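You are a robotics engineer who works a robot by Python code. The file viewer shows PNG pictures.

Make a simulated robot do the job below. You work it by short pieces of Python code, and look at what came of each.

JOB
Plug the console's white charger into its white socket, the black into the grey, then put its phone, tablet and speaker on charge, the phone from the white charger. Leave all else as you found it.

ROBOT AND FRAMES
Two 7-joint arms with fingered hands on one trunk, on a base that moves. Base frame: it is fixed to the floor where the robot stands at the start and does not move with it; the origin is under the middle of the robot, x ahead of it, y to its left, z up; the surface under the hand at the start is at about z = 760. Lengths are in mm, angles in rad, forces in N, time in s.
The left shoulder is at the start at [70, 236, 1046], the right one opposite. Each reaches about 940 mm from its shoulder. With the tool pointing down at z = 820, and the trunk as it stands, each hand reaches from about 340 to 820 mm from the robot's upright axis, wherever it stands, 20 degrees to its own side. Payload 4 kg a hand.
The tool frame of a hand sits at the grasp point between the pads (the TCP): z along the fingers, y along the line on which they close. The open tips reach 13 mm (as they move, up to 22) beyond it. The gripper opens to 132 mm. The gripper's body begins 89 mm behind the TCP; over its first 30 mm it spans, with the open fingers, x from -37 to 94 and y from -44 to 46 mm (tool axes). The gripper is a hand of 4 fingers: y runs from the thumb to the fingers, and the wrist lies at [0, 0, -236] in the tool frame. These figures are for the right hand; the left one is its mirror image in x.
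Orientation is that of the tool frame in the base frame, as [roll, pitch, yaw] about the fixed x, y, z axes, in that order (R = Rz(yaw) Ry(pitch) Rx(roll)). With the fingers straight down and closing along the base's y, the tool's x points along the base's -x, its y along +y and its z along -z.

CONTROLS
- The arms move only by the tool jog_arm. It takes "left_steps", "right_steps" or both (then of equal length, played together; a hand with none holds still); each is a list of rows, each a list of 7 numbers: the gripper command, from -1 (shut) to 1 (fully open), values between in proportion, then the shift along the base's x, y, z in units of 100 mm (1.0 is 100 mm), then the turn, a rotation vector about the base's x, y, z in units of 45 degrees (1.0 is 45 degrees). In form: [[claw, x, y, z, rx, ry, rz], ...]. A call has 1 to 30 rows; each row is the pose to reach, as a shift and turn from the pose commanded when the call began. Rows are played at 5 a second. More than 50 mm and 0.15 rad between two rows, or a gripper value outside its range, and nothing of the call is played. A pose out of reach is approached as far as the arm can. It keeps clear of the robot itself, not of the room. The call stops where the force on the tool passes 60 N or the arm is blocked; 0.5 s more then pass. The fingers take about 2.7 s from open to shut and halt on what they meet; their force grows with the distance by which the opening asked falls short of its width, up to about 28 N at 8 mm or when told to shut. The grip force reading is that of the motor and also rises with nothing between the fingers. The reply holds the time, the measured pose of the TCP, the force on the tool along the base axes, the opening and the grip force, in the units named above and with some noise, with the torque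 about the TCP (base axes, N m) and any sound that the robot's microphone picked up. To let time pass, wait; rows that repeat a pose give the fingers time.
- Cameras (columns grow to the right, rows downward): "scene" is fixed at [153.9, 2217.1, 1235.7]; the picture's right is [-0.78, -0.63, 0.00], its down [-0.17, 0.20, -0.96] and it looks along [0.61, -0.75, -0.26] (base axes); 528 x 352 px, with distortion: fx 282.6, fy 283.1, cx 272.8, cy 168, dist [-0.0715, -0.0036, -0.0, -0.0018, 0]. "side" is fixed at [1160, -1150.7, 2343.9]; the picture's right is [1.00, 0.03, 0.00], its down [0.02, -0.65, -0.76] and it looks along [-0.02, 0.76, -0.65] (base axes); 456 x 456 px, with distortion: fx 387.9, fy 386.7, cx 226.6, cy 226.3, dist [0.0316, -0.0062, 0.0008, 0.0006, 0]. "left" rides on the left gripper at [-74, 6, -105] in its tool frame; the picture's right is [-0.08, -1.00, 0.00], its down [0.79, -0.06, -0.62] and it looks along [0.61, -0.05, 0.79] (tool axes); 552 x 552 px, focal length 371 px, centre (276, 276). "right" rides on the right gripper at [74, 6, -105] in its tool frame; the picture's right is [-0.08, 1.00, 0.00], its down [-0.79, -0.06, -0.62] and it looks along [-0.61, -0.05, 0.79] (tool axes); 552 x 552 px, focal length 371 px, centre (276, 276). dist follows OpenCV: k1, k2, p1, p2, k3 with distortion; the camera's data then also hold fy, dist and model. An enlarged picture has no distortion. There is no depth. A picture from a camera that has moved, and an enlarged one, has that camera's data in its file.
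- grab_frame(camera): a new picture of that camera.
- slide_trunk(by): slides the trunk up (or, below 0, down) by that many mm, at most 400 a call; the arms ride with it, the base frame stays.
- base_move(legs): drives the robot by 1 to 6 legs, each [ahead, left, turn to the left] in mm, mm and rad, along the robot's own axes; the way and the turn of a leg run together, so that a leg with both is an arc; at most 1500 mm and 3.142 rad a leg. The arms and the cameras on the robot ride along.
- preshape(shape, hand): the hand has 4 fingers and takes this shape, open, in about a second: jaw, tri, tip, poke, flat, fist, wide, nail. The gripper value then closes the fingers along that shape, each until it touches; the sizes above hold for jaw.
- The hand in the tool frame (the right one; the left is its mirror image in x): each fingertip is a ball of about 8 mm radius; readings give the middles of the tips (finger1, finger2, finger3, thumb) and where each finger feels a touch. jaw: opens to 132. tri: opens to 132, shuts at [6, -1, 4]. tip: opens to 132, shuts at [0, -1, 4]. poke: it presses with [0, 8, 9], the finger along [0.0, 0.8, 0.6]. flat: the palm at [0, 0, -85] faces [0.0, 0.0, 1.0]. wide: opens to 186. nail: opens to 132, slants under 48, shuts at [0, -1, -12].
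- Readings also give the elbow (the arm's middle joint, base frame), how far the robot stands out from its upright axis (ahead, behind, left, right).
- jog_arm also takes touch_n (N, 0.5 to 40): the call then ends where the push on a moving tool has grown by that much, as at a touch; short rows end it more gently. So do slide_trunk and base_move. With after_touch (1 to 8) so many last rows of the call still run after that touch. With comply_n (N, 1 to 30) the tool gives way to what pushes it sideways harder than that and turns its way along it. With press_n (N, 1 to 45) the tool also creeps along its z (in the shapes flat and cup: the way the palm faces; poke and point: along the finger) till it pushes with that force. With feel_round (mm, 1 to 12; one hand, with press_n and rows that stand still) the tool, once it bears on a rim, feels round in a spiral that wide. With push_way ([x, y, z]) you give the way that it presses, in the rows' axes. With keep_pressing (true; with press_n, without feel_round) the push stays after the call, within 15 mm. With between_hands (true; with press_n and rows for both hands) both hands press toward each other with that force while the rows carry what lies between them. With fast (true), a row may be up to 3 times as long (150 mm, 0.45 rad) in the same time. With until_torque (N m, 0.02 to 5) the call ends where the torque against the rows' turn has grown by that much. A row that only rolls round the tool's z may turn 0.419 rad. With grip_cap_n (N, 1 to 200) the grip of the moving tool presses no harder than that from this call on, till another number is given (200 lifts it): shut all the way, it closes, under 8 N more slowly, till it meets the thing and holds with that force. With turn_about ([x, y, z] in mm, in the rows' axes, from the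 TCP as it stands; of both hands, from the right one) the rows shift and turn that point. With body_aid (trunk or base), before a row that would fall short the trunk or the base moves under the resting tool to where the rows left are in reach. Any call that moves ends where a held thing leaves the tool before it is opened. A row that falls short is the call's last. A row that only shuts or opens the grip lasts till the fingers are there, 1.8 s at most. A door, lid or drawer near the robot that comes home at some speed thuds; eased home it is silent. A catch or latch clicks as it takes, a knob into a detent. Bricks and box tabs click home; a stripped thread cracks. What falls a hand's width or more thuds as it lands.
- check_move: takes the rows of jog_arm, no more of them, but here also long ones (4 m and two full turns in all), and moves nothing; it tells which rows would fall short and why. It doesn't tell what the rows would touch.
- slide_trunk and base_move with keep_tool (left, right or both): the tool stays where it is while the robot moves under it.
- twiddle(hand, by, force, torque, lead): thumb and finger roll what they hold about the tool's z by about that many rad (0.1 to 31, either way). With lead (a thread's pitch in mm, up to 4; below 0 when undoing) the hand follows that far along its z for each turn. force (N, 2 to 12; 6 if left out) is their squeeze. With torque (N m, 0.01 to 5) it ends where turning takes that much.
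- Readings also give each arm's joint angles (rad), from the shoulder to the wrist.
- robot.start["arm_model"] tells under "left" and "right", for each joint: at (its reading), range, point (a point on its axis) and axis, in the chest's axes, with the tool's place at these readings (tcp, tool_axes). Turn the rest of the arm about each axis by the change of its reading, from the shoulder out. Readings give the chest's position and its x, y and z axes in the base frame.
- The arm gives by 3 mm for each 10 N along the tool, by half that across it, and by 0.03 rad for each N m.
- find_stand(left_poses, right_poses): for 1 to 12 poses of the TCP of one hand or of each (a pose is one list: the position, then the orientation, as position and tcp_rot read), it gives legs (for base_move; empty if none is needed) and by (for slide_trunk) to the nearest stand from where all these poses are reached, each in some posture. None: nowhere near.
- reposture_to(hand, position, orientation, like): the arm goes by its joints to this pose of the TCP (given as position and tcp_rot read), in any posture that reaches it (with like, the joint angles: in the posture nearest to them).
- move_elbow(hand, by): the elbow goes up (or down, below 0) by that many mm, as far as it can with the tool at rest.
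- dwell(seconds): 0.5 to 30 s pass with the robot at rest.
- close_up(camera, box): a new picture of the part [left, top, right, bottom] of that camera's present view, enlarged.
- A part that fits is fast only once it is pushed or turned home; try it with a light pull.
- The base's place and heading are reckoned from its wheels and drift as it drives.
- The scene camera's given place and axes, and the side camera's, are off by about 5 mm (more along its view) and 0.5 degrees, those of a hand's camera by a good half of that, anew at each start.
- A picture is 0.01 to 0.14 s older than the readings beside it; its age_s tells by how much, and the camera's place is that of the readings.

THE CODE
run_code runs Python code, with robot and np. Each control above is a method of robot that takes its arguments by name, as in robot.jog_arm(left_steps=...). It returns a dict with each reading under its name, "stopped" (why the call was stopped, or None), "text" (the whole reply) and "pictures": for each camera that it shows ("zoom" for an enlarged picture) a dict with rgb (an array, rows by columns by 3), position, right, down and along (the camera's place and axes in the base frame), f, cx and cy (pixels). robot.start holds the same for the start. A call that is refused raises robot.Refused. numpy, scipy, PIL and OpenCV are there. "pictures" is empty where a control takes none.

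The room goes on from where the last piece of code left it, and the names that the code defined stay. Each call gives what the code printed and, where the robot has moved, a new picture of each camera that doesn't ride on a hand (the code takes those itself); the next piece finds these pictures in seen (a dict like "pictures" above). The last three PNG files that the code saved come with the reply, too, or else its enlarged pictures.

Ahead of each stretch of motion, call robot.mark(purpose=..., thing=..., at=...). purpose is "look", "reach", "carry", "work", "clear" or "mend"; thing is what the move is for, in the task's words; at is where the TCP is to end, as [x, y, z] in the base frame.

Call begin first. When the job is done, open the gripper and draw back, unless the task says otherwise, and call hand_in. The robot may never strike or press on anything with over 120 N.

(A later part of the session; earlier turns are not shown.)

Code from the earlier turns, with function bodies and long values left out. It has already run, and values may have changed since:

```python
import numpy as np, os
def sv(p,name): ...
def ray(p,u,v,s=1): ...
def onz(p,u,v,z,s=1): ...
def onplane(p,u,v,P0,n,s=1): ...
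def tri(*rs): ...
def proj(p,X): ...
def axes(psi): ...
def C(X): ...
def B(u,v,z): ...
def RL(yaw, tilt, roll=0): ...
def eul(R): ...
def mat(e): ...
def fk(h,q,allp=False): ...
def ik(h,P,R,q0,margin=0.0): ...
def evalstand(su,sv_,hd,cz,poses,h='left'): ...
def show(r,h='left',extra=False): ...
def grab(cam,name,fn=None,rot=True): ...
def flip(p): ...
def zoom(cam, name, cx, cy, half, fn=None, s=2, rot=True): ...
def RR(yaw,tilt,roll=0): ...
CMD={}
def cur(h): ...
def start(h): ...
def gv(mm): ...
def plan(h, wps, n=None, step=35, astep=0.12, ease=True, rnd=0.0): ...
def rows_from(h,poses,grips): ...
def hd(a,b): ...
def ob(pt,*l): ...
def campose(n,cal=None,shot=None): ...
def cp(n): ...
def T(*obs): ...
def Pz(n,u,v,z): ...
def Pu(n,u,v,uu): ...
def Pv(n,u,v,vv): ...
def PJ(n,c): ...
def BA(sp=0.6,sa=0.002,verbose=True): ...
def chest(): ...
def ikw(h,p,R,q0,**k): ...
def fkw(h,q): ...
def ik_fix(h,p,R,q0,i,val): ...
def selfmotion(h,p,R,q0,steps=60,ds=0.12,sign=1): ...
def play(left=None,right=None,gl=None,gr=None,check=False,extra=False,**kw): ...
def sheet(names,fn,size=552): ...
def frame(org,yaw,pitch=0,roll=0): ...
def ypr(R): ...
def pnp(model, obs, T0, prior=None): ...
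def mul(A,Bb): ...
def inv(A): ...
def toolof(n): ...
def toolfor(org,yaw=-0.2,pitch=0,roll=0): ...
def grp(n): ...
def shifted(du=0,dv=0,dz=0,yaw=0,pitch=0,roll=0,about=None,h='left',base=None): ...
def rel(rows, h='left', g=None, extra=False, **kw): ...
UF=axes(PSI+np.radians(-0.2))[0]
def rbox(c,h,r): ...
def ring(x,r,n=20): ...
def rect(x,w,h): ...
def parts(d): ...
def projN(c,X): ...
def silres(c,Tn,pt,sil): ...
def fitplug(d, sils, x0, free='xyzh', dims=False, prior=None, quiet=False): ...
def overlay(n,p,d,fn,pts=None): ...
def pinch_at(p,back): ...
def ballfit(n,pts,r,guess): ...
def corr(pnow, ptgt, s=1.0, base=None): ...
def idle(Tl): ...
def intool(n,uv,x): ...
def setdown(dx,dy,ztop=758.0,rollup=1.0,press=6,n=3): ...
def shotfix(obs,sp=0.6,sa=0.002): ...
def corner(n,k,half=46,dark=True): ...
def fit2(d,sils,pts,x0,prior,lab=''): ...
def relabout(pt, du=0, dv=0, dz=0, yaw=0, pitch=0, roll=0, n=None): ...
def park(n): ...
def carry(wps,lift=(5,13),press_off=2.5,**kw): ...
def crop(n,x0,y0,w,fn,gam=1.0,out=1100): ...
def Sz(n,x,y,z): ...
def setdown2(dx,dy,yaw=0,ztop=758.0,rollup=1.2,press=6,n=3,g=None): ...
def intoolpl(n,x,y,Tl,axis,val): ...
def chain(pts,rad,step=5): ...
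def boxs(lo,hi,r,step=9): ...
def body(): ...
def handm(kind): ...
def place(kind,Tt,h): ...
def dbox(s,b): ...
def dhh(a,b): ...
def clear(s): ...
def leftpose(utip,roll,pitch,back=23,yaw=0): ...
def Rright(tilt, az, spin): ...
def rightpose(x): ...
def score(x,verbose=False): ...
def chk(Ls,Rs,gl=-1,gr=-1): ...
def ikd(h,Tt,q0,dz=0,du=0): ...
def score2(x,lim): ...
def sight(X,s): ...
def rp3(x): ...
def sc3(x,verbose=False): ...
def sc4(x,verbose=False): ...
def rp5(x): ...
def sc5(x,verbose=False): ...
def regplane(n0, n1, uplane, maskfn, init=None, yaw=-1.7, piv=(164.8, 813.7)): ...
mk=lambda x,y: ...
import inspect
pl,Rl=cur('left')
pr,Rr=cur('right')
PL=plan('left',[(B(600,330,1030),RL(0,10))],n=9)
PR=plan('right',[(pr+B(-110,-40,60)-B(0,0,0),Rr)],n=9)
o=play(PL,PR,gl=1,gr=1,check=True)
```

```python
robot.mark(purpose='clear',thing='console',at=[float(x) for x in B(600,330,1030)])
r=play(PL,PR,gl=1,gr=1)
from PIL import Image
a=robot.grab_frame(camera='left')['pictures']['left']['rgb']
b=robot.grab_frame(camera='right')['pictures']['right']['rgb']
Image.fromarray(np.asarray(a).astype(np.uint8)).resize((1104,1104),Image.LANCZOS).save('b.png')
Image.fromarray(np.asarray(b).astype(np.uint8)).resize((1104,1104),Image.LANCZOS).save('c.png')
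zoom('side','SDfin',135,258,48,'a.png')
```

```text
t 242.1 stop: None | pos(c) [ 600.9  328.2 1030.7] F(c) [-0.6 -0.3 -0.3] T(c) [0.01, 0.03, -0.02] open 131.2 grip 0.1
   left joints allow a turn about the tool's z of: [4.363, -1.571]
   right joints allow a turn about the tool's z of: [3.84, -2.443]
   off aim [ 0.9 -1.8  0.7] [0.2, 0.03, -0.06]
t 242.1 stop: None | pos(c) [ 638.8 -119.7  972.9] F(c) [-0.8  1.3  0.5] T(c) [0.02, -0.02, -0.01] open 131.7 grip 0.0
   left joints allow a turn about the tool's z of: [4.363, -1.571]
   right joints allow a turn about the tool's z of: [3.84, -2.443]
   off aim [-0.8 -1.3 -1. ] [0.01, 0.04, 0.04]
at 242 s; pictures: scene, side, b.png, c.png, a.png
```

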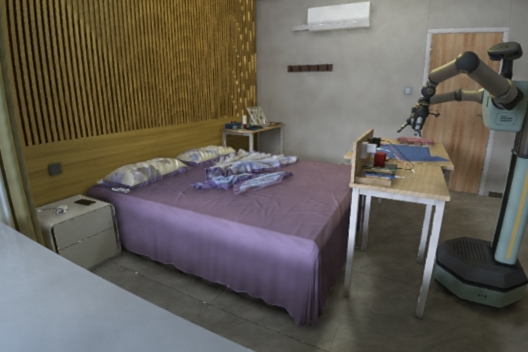

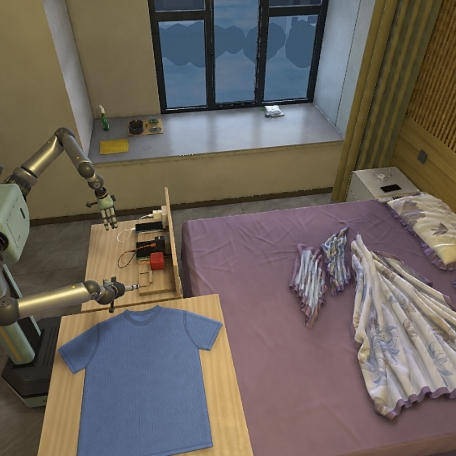

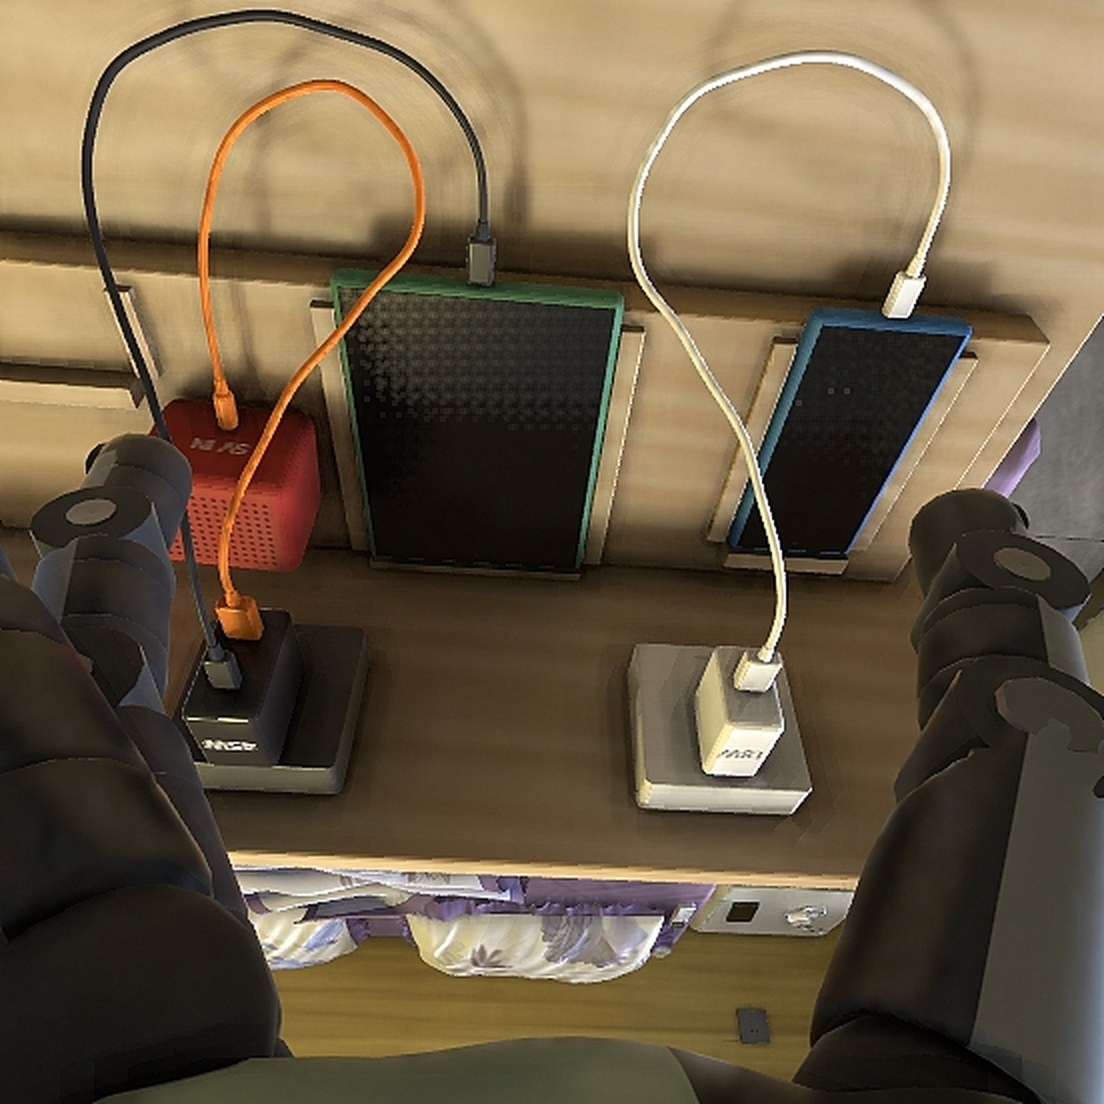

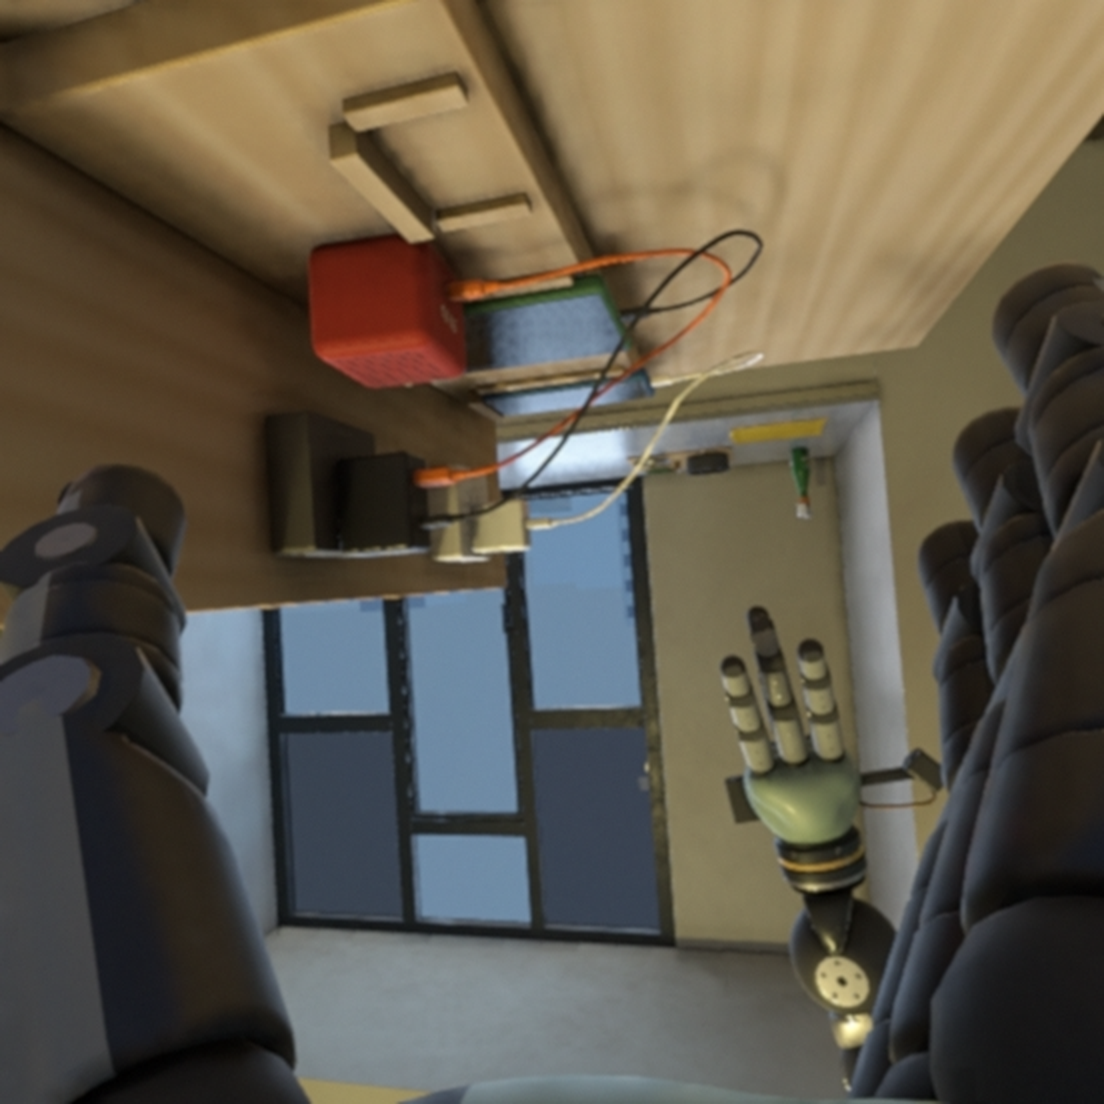

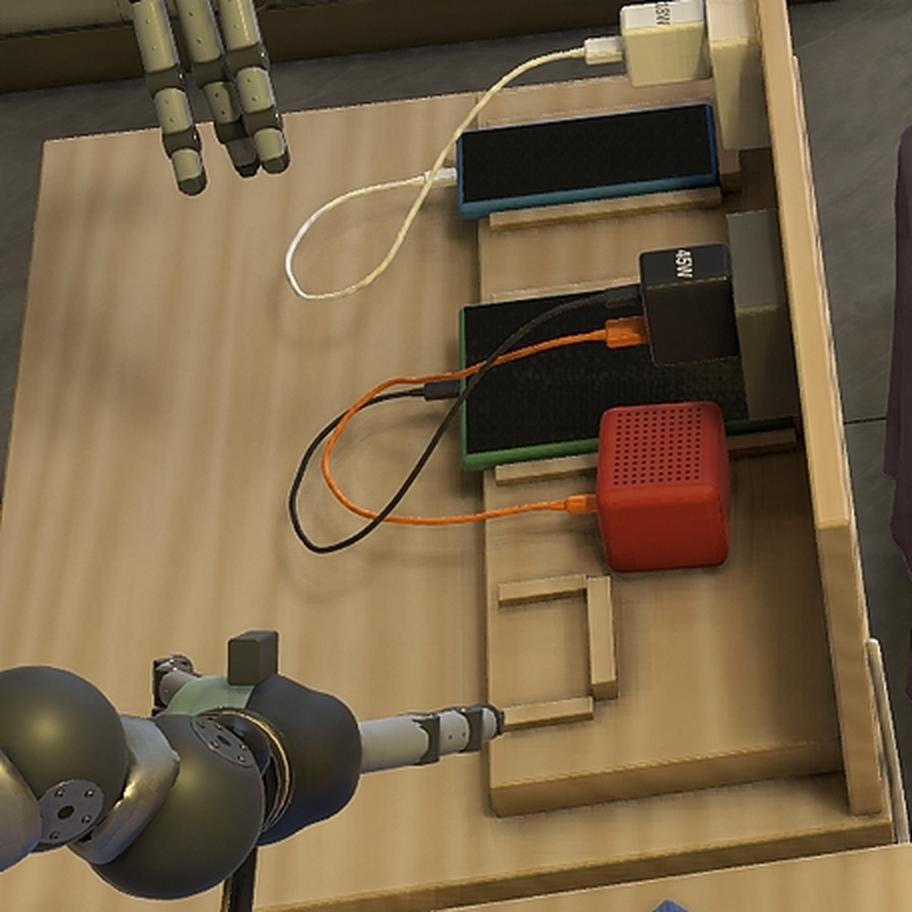

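```python
s0=np.asarray(robot.start['pictures']['side']['rgb']).astype(np.uint8)
s1=np.asarray(robot.grab_frame(camera='side')['pictures']['side']['rgb']).astype(np.uint8)
box=(70,185,200,330)
im=Image.new('RGB',(130*5*2,145*5))
im.paste(Image.fromarray(s0).crop(box).resize((650,725),Image.LANCZOS),(0,0))
im.paste(Image.fromarray(s1).crop(box).resize((650,725),Image.LANCZOS),(650,0))
im.save('a.png')
im2=Image.new('RGB',(912,456)); im2.paste(Image.fromarray(s0),(0,0)); im2.paste(Image.fromarray(s1),(456,0)); im2.save('b.png')
```

```text
at 242 s; pictures: a.png, b.png
```

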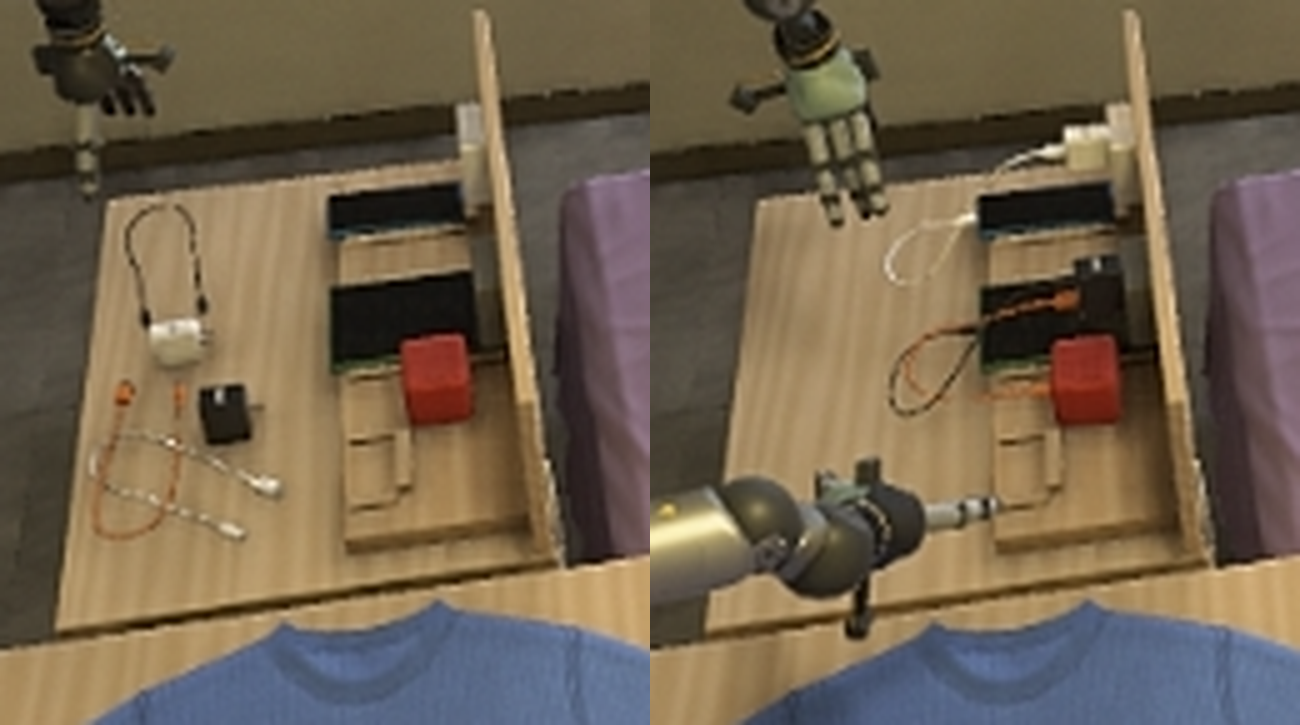

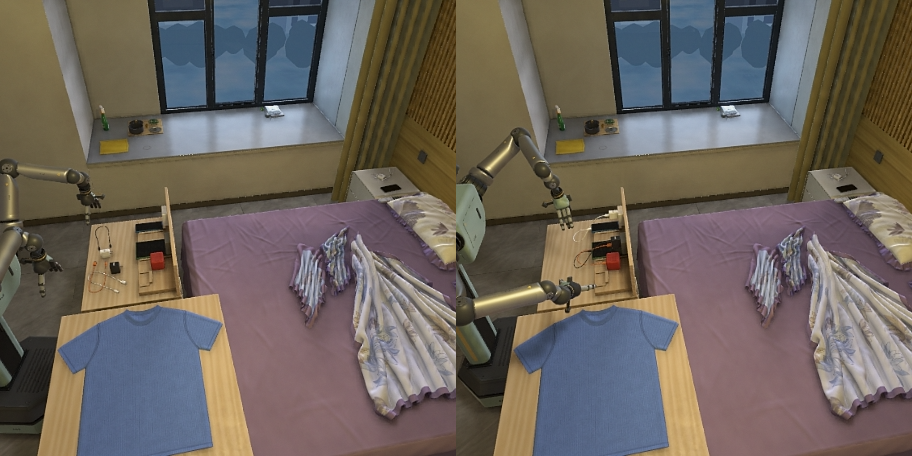

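Request:
hand_in()

```text
Handed in.
```

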